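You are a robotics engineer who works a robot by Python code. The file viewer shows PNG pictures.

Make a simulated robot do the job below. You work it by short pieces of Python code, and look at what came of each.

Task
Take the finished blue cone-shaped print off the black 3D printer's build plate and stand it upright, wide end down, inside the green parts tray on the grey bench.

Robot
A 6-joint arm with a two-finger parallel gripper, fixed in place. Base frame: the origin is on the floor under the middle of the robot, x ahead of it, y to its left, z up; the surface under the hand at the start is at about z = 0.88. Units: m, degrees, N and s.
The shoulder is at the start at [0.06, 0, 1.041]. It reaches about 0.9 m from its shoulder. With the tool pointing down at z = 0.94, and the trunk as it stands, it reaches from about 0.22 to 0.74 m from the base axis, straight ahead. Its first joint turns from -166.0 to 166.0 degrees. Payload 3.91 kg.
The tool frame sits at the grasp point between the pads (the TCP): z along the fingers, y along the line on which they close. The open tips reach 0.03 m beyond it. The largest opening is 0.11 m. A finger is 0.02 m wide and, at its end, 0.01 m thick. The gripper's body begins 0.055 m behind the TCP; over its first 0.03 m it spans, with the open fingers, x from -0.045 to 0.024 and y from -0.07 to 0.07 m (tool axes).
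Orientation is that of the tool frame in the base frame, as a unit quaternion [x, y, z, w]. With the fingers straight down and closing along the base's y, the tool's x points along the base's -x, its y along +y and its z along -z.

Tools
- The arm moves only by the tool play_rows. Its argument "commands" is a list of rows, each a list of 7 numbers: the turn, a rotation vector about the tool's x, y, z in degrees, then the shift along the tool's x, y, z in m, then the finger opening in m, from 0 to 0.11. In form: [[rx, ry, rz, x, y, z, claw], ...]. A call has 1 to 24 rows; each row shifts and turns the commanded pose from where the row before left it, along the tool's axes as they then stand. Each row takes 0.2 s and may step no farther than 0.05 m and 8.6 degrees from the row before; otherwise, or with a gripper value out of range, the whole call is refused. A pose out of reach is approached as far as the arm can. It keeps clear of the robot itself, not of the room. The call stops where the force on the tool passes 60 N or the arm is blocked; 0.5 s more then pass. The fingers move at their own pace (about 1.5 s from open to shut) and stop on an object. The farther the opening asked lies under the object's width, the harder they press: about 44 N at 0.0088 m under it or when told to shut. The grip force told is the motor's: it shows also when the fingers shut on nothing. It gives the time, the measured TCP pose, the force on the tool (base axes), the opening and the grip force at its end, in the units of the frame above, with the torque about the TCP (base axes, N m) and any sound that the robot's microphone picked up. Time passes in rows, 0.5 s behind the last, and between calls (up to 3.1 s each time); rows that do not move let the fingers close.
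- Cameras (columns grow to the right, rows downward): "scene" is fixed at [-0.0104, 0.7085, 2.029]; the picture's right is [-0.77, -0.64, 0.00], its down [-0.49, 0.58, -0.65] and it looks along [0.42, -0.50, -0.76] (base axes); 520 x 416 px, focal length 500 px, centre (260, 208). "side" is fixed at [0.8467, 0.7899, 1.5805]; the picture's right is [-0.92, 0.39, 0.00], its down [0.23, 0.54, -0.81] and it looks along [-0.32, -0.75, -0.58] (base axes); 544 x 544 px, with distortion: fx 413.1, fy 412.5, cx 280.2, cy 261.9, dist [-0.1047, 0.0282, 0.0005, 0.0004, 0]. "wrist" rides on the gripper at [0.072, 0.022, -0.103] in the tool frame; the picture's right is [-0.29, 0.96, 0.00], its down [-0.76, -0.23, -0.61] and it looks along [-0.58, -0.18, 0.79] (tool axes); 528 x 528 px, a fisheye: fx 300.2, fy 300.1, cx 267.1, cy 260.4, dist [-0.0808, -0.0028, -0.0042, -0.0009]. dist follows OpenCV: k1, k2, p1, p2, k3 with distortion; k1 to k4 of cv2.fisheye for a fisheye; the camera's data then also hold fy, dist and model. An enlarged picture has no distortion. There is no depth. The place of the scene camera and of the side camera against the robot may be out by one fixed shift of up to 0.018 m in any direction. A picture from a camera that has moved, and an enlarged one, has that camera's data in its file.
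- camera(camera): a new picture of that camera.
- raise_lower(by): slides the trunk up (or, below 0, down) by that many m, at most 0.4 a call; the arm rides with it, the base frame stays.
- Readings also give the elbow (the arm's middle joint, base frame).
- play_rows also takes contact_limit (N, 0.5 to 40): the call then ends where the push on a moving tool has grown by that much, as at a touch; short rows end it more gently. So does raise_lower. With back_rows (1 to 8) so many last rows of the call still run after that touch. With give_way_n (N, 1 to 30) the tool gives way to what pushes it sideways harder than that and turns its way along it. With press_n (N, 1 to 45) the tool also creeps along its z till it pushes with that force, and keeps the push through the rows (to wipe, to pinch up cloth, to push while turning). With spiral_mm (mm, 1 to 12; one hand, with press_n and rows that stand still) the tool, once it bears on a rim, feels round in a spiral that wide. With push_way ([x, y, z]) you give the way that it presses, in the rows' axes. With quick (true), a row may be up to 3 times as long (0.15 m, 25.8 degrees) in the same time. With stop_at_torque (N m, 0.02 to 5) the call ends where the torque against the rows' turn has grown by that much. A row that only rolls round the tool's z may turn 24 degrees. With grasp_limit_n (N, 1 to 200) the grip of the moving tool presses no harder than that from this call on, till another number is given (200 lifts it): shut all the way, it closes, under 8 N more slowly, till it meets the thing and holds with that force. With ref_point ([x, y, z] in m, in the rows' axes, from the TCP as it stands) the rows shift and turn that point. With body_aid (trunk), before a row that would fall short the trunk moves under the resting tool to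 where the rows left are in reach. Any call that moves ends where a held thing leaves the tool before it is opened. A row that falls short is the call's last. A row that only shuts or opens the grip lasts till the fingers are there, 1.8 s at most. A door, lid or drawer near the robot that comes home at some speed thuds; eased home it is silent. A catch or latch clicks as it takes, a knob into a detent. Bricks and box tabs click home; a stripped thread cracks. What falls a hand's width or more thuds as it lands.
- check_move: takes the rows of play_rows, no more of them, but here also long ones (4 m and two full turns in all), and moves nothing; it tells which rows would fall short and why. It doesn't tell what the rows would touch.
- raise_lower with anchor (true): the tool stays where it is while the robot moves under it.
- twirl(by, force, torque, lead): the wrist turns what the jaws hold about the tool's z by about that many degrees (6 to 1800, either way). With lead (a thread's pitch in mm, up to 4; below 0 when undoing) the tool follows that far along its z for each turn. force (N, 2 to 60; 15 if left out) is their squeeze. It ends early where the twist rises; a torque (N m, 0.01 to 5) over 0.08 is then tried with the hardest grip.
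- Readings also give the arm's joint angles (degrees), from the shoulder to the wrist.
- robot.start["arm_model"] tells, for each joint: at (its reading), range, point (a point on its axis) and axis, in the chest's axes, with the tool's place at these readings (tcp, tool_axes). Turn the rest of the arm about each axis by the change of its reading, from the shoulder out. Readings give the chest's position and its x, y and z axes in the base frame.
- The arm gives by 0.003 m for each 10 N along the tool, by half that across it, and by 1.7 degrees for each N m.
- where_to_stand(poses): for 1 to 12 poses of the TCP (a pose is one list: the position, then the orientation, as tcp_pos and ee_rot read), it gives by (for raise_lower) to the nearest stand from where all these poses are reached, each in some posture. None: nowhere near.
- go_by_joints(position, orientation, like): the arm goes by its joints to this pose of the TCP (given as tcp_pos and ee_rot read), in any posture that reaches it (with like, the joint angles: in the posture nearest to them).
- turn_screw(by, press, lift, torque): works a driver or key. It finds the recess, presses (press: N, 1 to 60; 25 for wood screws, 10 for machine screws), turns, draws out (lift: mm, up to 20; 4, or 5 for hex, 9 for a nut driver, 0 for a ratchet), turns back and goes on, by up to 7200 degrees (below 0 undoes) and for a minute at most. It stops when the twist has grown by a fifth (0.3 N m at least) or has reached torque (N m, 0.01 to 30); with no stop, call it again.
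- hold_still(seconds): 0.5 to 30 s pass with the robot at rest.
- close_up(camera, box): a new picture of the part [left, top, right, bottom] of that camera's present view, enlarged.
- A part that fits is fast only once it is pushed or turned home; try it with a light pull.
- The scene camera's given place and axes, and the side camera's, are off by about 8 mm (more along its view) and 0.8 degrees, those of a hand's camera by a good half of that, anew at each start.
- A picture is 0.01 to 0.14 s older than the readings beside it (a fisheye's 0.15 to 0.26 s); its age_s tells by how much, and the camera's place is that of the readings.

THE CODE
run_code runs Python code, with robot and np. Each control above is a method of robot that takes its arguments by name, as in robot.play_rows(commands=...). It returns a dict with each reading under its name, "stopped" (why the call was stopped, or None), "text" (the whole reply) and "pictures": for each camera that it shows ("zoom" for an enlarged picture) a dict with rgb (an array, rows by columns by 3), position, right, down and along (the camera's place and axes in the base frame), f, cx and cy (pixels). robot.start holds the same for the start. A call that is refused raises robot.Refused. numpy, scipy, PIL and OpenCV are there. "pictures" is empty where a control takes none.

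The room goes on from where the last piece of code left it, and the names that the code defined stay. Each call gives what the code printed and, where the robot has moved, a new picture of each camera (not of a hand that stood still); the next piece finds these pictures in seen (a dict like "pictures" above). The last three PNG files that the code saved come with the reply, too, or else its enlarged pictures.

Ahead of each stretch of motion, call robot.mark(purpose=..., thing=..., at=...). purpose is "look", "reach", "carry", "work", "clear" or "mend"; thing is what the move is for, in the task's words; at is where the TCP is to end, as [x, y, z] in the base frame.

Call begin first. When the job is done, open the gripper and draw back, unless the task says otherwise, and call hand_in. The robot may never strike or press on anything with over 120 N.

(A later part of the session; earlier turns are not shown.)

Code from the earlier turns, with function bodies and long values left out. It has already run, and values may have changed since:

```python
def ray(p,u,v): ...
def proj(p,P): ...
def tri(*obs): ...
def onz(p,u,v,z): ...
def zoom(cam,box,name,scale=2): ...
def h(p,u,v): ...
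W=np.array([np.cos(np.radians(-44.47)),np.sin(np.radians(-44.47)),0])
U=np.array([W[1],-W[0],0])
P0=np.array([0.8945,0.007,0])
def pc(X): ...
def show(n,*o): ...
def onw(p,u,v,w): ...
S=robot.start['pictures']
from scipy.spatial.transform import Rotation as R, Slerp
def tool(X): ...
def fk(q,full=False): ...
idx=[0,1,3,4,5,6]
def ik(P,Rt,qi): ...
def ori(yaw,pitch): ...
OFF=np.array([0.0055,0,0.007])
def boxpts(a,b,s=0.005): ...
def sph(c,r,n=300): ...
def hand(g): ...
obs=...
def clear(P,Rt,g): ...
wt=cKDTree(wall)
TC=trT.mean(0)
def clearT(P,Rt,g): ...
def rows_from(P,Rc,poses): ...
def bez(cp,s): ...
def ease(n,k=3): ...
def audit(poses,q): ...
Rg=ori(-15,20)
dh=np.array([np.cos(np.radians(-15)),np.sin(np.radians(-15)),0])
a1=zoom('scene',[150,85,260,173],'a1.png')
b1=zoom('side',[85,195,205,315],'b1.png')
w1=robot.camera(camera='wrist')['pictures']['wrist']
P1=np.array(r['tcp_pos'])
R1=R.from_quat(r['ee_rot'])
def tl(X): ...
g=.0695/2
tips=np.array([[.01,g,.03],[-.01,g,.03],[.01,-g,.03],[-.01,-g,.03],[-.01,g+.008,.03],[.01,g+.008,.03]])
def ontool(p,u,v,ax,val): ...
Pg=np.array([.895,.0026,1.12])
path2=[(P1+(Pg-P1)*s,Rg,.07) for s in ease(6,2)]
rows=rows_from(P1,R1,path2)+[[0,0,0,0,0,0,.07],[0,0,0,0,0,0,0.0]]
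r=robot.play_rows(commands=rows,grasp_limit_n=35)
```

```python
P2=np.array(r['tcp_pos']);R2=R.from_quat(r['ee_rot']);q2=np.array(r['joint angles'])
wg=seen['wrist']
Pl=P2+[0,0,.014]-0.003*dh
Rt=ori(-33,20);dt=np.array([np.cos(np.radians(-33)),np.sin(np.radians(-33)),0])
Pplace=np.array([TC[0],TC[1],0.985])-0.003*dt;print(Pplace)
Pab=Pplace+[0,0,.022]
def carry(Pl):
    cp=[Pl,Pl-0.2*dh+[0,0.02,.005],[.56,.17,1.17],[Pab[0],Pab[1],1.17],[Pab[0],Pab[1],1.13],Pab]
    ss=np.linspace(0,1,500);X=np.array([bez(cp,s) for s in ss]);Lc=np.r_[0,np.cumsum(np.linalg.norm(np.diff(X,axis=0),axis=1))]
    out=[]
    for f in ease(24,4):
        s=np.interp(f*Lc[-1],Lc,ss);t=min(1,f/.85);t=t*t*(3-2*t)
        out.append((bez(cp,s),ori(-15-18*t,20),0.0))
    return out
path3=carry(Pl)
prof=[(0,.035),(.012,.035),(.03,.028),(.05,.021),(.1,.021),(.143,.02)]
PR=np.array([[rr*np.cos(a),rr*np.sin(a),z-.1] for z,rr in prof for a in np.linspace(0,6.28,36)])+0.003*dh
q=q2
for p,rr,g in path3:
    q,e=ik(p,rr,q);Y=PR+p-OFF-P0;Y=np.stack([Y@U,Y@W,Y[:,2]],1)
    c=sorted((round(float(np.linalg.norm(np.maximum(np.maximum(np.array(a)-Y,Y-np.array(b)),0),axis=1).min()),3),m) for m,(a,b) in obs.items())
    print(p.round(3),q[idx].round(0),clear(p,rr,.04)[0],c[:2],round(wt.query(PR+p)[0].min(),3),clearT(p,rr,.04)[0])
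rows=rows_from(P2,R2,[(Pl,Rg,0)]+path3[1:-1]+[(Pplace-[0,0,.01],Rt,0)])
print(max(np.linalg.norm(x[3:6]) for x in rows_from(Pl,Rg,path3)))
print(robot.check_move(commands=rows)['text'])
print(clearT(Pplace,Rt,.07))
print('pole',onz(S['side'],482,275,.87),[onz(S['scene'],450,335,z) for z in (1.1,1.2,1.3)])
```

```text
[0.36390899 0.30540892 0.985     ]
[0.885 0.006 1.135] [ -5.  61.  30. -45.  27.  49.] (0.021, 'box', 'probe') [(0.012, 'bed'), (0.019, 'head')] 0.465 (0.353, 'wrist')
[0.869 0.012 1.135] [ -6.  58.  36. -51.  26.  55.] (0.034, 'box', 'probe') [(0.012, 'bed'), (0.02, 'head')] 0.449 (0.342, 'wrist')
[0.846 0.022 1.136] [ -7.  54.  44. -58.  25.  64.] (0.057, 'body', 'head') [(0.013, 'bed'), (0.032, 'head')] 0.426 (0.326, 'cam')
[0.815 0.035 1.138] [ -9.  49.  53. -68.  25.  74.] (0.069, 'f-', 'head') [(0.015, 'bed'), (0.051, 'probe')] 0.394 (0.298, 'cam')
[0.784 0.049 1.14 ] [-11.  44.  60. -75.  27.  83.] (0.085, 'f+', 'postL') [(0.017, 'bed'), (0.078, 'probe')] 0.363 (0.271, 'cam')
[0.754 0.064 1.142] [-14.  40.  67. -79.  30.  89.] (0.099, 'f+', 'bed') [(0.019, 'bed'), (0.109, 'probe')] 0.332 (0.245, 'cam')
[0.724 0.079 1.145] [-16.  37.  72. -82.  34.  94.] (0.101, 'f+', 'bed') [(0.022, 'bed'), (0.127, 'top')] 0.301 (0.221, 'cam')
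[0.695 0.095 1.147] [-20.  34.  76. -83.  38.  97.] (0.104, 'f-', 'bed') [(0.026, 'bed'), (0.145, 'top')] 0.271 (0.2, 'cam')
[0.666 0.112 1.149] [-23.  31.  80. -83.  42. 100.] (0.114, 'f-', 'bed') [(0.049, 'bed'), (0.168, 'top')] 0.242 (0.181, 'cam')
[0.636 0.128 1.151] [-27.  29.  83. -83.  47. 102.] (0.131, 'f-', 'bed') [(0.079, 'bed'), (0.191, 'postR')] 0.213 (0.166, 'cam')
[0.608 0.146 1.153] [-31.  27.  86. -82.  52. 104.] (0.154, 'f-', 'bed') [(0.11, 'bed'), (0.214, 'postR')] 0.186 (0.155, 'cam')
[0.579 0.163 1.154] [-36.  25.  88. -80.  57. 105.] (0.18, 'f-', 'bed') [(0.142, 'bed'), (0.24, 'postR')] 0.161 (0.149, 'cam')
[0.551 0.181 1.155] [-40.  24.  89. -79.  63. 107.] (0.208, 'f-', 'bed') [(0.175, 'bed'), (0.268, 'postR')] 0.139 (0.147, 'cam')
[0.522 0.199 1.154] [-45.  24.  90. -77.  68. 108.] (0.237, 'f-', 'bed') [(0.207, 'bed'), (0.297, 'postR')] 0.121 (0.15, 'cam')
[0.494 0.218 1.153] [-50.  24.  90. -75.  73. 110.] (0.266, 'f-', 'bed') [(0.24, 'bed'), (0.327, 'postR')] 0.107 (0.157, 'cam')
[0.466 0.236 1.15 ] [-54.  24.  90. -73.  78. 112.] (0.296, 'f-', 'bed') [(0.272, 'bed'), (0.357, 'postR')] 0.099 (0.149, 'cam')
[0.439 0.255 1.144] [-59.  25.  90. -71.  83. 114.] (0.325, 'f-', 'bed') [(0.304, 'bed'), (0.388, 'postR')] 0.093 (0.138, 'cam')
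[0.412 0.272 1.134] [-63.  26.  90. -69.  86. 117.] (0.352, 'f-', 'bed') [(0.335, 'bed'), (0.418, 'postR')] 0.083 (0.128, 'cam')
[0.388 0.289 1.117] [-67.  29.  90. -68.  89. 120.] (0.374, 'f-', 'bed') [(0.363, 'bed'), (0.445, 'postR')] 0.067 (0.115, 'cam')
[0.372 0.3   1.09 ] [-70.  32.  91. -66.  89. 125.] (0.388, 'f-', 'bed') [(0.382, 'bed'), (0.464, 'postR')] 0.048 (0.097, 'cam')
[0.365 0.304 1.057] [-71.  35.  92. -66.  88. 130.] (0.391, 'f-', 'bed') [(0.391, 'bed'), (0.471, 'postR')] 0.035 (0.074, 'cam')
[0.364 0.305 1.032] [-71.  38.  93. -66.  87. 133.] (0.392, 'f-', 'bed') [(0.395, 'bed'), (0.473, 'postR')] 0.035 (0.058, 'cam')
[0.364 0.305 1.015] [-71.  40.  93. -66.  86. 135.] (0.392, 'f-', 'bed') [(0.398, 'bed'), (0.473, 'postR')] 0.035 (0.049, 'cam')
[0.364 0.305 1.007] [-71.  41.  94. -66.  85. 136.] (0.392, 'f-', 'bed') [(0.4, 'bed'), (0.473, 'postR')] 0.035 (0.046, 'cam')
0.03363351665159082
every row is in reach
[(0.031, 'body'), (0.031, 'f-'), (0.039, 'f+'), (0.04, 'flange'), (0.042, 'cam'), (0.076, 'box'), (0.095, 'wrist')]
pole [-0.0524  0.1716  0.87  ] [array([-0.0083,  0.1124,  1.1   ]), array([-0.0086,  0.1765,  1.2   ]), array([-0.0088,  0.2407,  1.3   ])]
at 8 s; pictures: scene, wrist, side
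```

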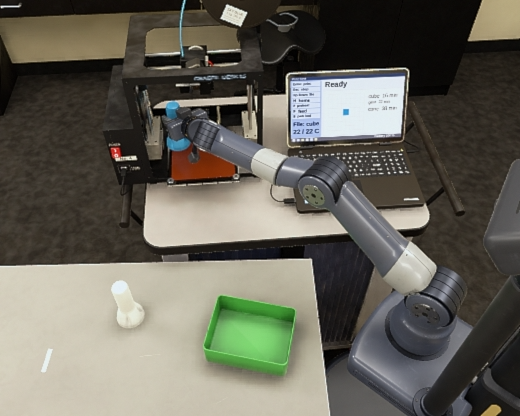

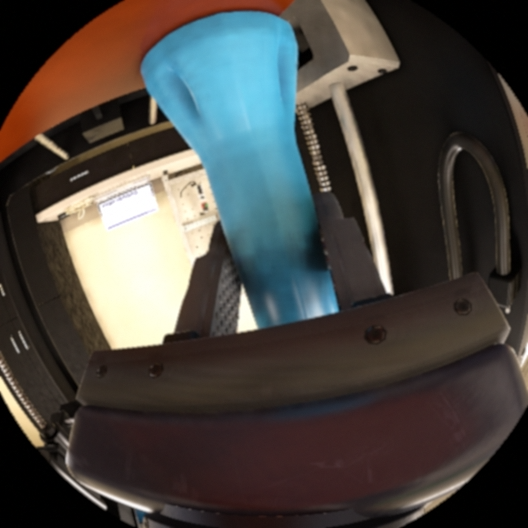

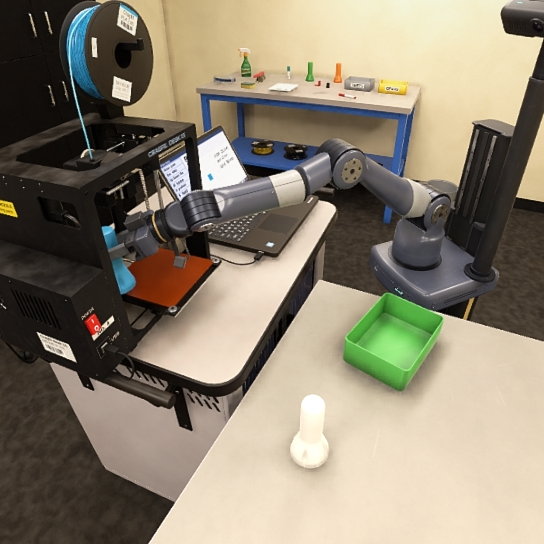

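```python
robot.mark(purpose='carry',thing='blue cone-shaped print',at=[float(x) for x in Pplace])
Pl=P2+[0,0,.016]-0.004*dh
r=robot.play_rows(commands=rows_from(P2,R2,[(P2+[0,0,.005],R2,0),(P2+[0,0,.011]-.001*dh,R2,0),(Pl,R2,0)]),contact_limit=15);print(r['text'])
b3=zoom('side',[85,185,205,305],'b3.png')
```

```text
time_s: 8.8
tcp_pos: [0.8921, 0.0024, 1.1369]
ee_rot: [0.107, 0.813, -0.077, 0.567]
force: [-0.4, 0.6, -0.8]
ft_torque: [0.03, -0.02, -0.01]
finger_gap: 0.0374
gripper_force: 30.6
joint angles: [-4.6, 63.1, 0.0, 26.1, -41.5, 28.5, 44.8]
elbow: [0.3696, 0.0252, 1.2338]
joints allow a turn about the tool's z of: [120.0, -210.0]
trunk travel left (down, up): [-0.481, 0.109]
chest position: [0.0012, 0.0003, 1.041]
chest axes: [[1.0, 0.0, -0.0014], [0.0, 1.0, -0.0006], [0.0014, 0.0006, 1.0]]
at 9 s; pictures: scene, wrist, side, b3.png
```

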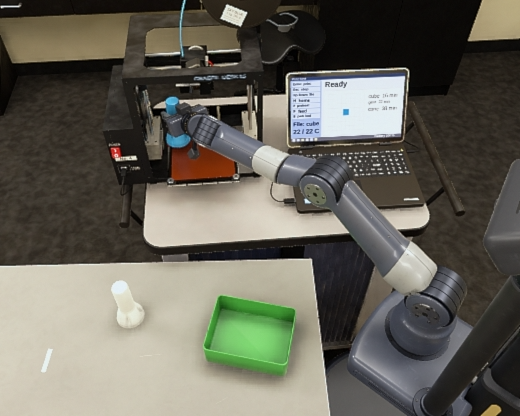

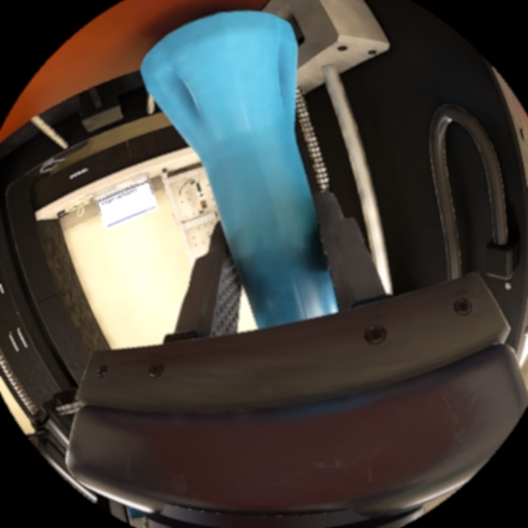

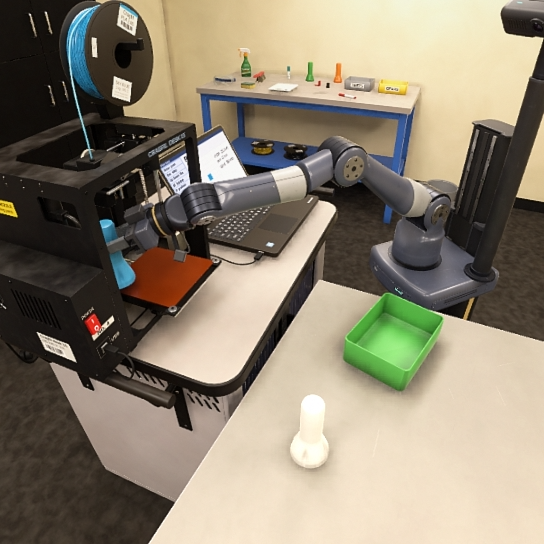

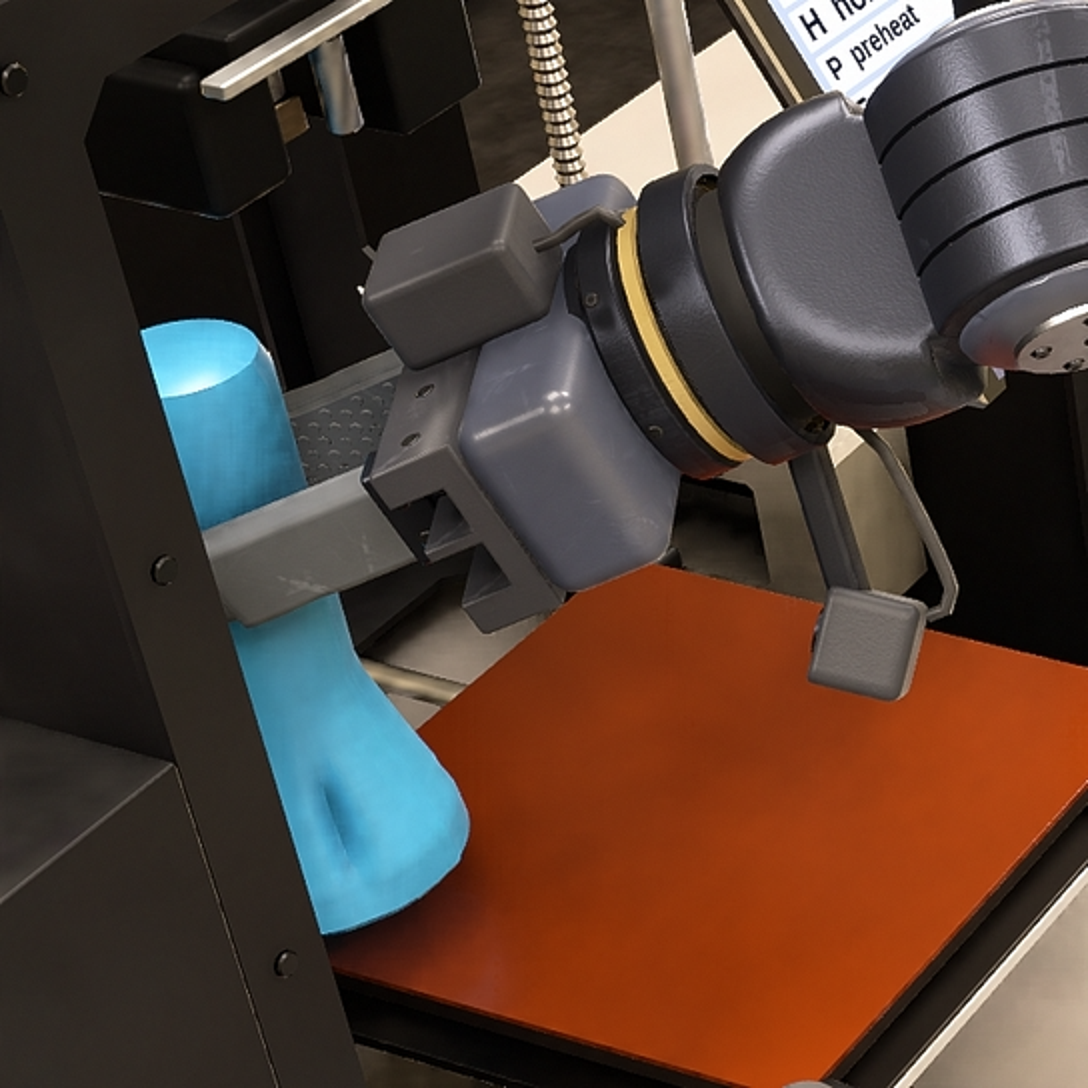

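```python
P3=np.array(r['tcp_pos']);R3=R.from_quat(r['ee_rot'])
fix=Rg.inv()*R2
path3=[(p,rr*fix,g) for p,rr,g in carry(P3)]
robot.mark(purpose='carry',thing='blue cone-shaped print',at=[float(x) for x in Pplace])
r=robot.play_rows(commands=rows_from(P3,R3,path3));print(r['text'])
a4=zoom('scene',[190,270,340,390],'a4.png')
b4=zoom('side',[330,250,480,400],'b4.png')
```

```text
time_s: 14.6
tcp_pos: [0.3627, 0.306, 1.0053]
ee_rot: [0.231, 0.787, -0.161, 0.548]
force: [-0.9, -1.2, 0.1]
ft_torque: [0.01, 0.0, 0.04]
finger_gap: 0.0374
gripper_force: 31.1
joint angles: [-70.9, 40.9, 0.0, 94.0, -66.2, 84.9, 136.4]
elbow: [0.1302, 0.2086, 1.3368]
joints allow a turn about the tool's z of: [30.0, -300.0]
trunk travel left (down, up): [-0.481, 0.109]
chest position: [0.0001, 0.0025, 1.0408]
chest axes: [[1.0, 0.0, -0.0002], [0.0, 1.0, -0.0015], [0.0002, 0.0015, 1.0]]
at 15 s; pictures: scene, wrist, side, a4.png, b4.png
```

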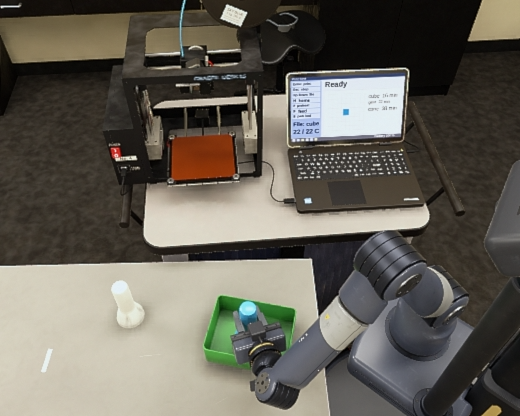

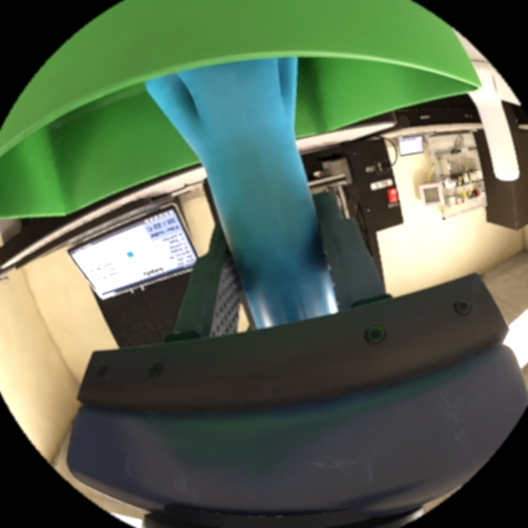

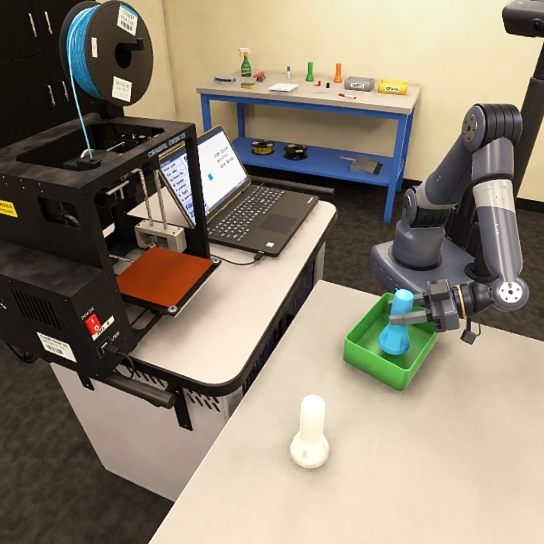

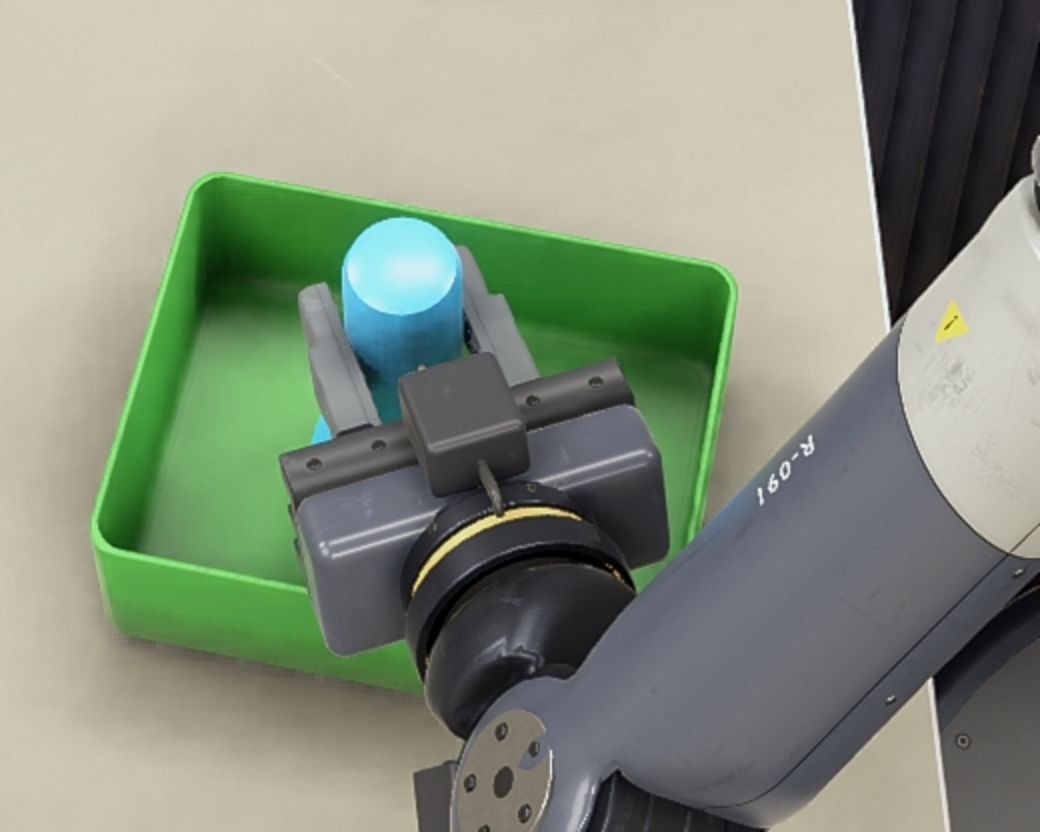

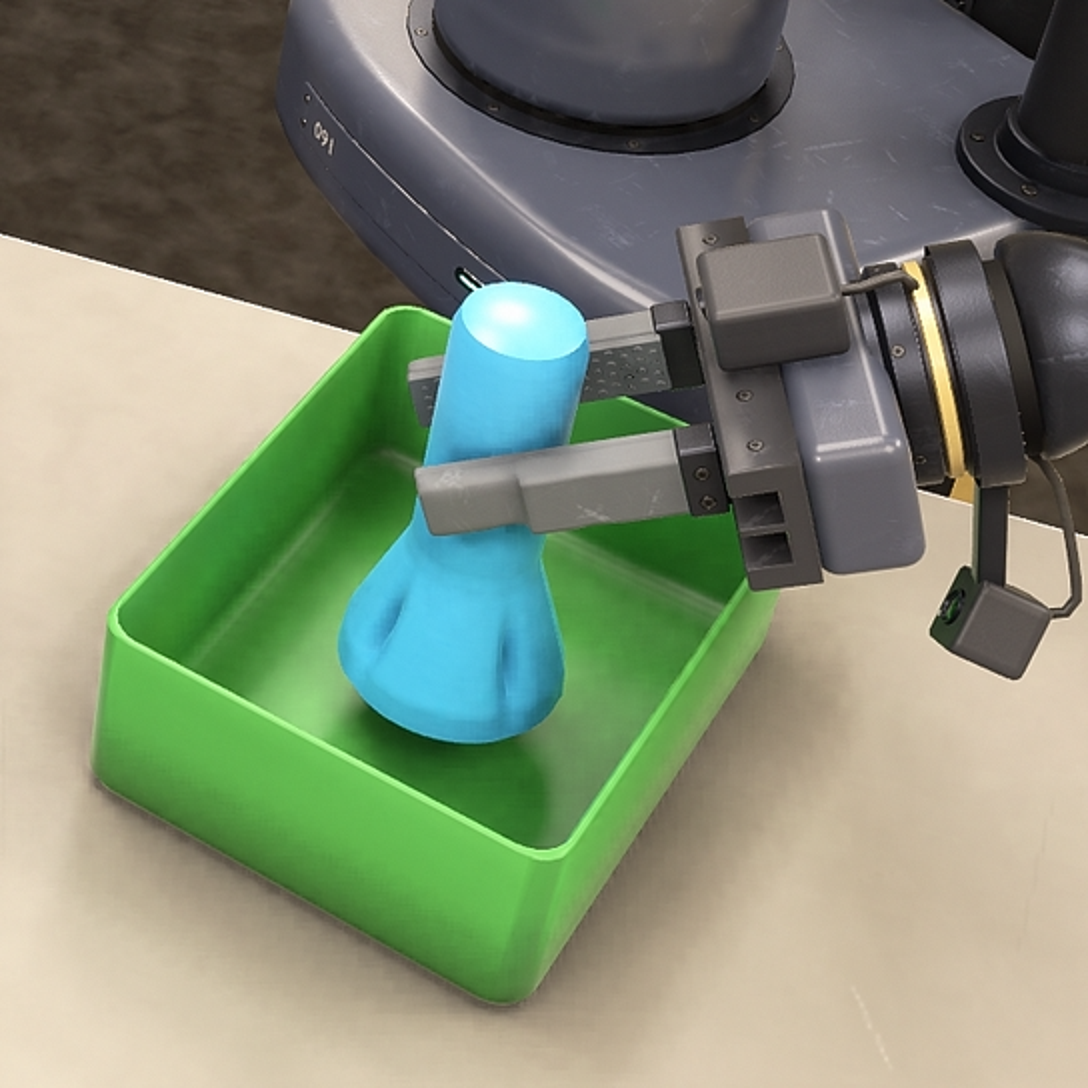

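```python
P4=np.array(r['tcp_pos']);R4=R.from_quat(r['ee_rot'])
dz=np.cumsum([.004,.004,.004,.003]+[.002]*8)
robot.mark(purpose='carry',thing='blue cone-shaped print',at=[float(P4[0]),float(P4[1]),.984])
r=robot.play_rows(commands=rows_from(P4,R4,[(P4-[0,0,d],R4,0) for d in dz]),contact_limit=4);print(r['text'])
b5=zoom('side',[330,250,480,400],'b5.png')
```

```text
time_s: 17.1
tcp_pos: [0.3631, 0.3059, 0.9846]
ee_rot: [0.231, 0.787, -0.161, 0.548]
force: [0.3, -0.9, -0.6]
ft_torque: [0.01, 0.0, 0.0]
finger_gap: 0.0374
gripper_force: 31.3
joint angles: [-70.9, 43.5, 0.0, 94.4, -66.4, 83.7, 139.1]
elbow: [0.132, 0.2162, 1.3287]
joints allow a turn about the tool's z of: [30.0, -310.0]
trunk travel left (down, up): [-0.481, 0.109]
chest position: [0.0001, 0.0025, 1.0407]
chest axes: [[1.0, 0.0, -0.0002], [0.0, 1.0, -0.0015], [0.0002, 0.0015, 1.0]]
stopped in row 10: the force on the tool changed by as much as was asked; the commanded pose now lies on the row's line, as far along as the tool got
at 17 s; pictures: scene, wrist, side, b5.png
```

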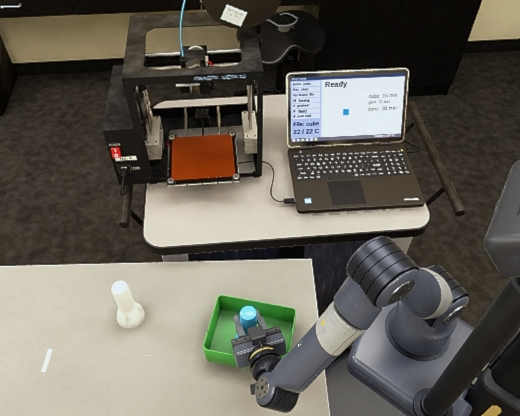

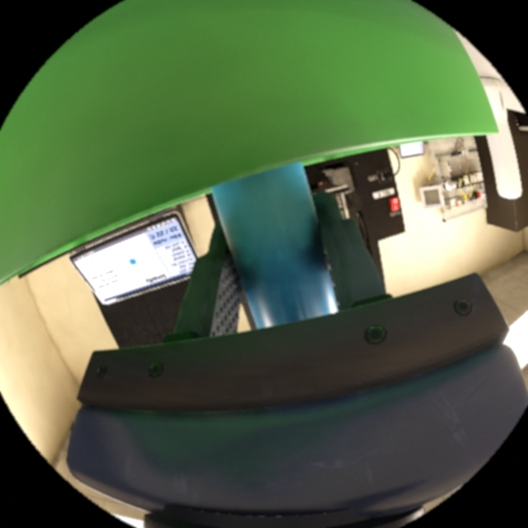

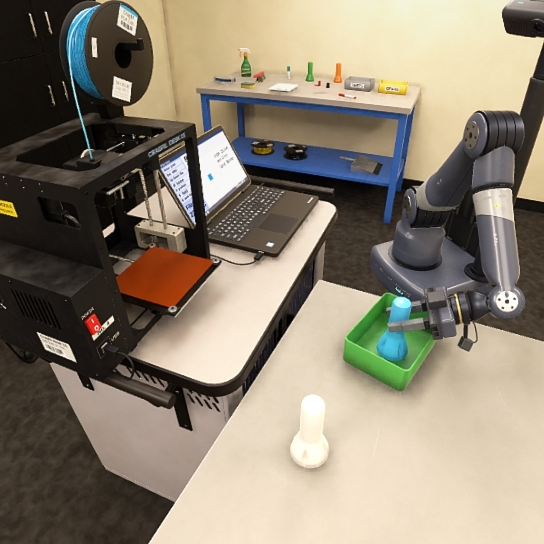

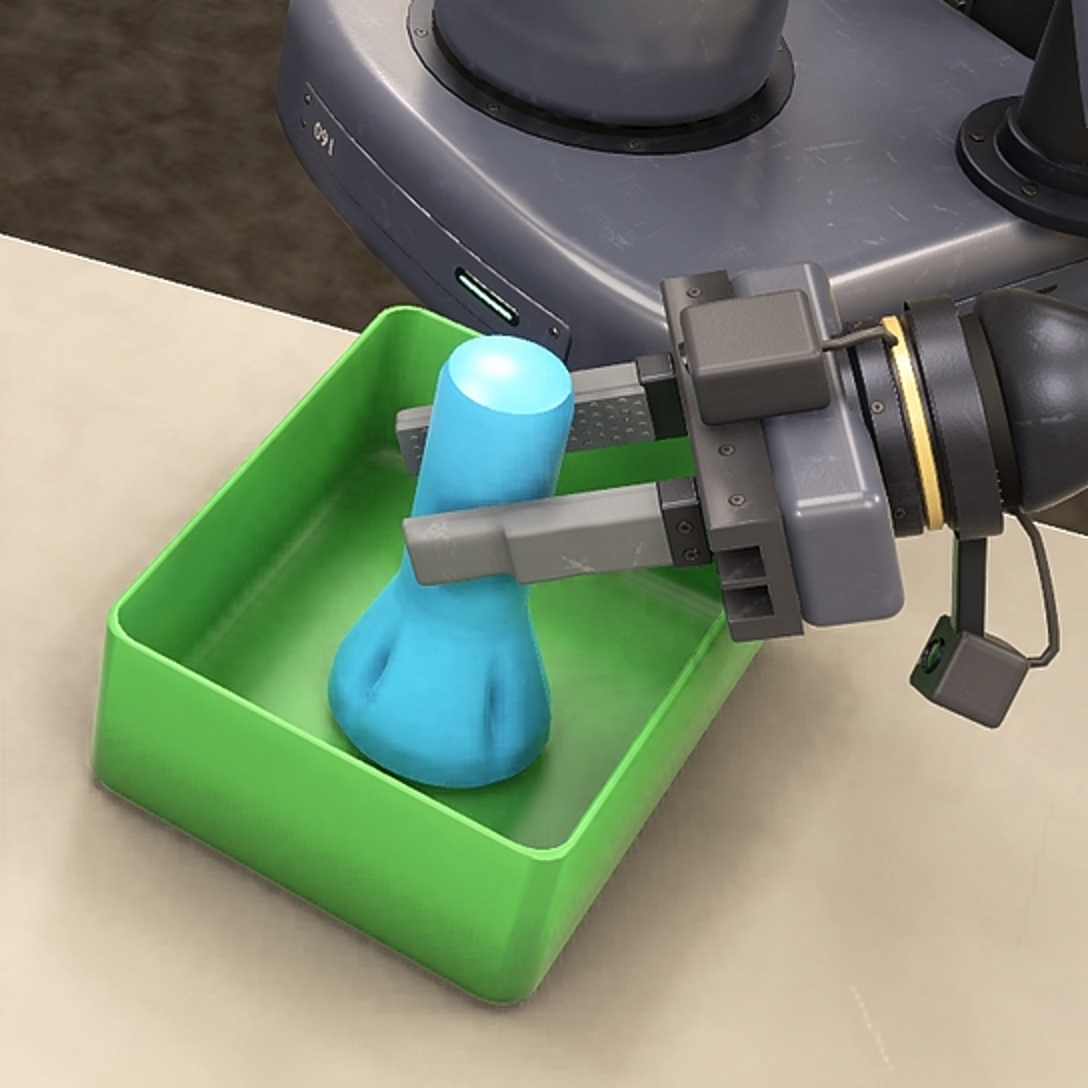

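```python
P5=np.array(r['tcp_pos']);R5=R.from_quat(r['ee_rot'])
Pe=P5-0.075*dt+[0,0,.14]
cp=[P5,P5-0.06*dt+[0,0,.04],Pe]
path5=[(P5,R5,.075)]+[(bez(cp,s),R5,.075+.035*min(1,1.5*s)) for s in ease(8,3)]
rows=rows_from(P5,R5,path5)
c=robot.check_move(commands=rows)['text'];print(c,[clearT(*p)[0] for p in path5])
if 'every row is in reach' in c:
    robot.mark(purpose='clear',thing='blue cone-shaped print',at=[float(x) for x in Pe])
    r=robot.play_rows(commands=rows);print(r['text'])
    a6=zoom('scene',[190,270,340,390],'a6.png')
    b6=zoom('side',[330,250,480,400],'b6.png')
```

```text
every row is in reach [(0.031, 'body'), (0.036, 'body'), (0.044, 'f+'), (0.055, 'f+'), (0.071, 'f+'), (0.094, 'f+'), (0.123, 'f+'), (0.143, 'f+'), (0.154, 'f+')]
time_s: 20.0
tcp_pos: [0.2992, 0.3475, 1.1234]
ee_rot: [0.23, 0.788, -0.162, 0.548]
force: [0.7, 0.6, 0.0]
ft_torque: [0.03, -0.02, -0.01]
finger_gap: 0.1099
gripper_force: 0.0
joint angles: [-80.2, 31.6, 0.0, 83.8, -61.3, 100.4, 122.1]
elbow: [0.0872, 0.1618, 1.3686]
joints allow a turn about the tool's z of: [50.0, -290.0]
trunk travel left (down, up): [-0.481, 0.109]
chest position: [-0.0002, 0.0024, 1.0408]
chest axes: [[1.0, 0.0, 0.0001], [0.0, 1.0, -0.0014], [-0.0001, 0.0014, 1.0]]
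at 20 s; pictures: scene, wrist, side, a6.png, b6.png
```

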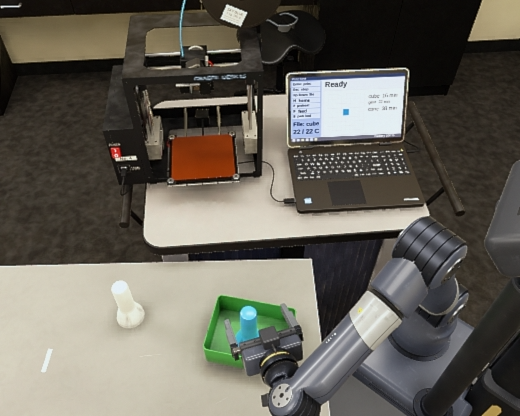

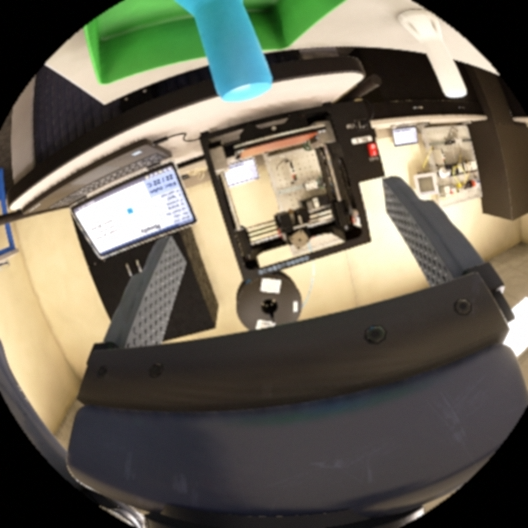

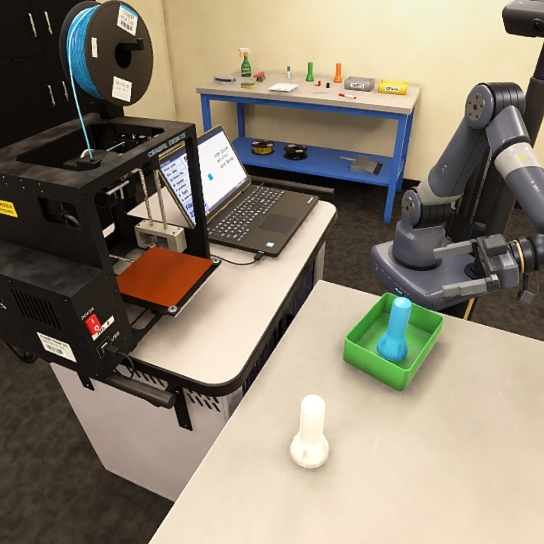

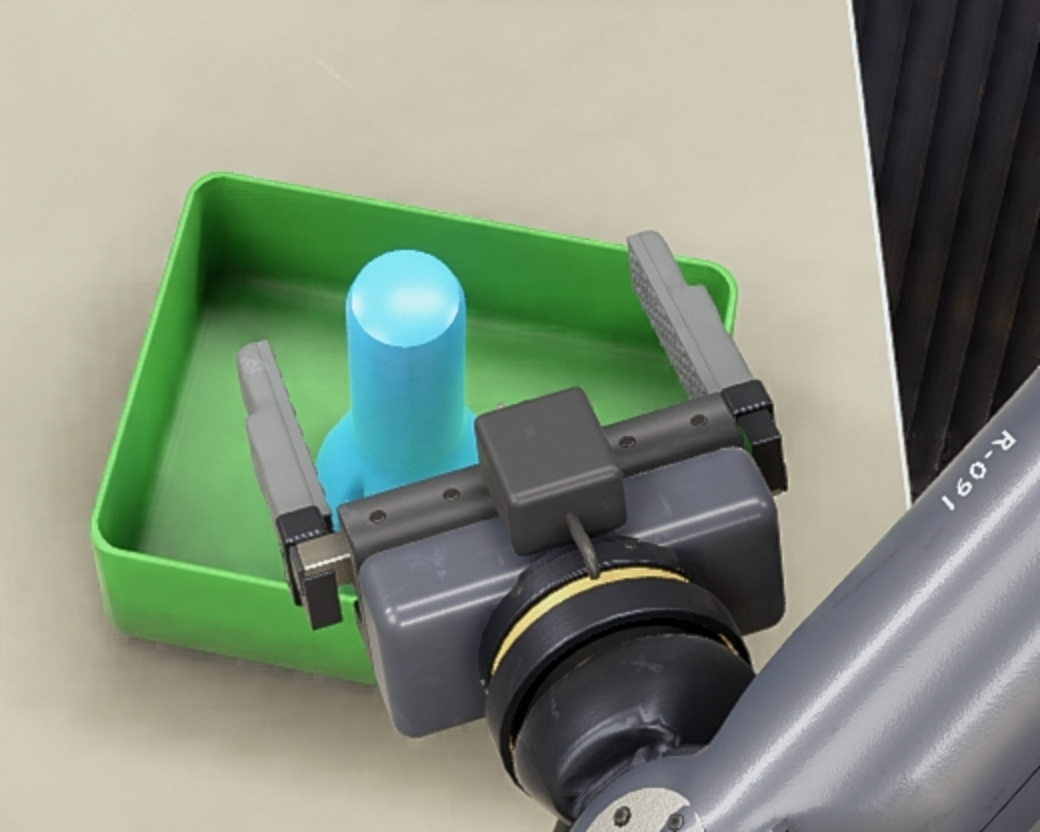

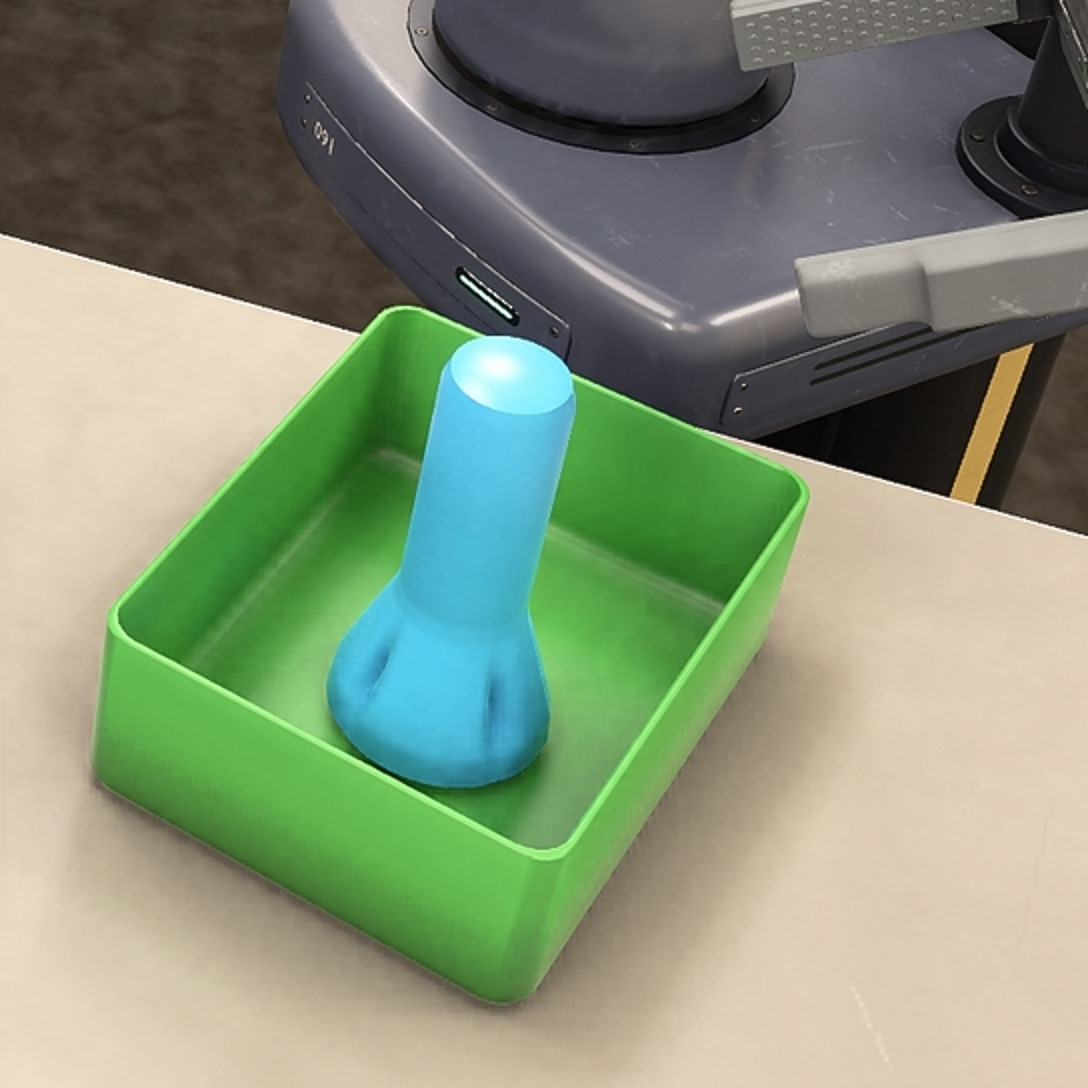

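Request:
hand_in()

```text
Handed in.
```

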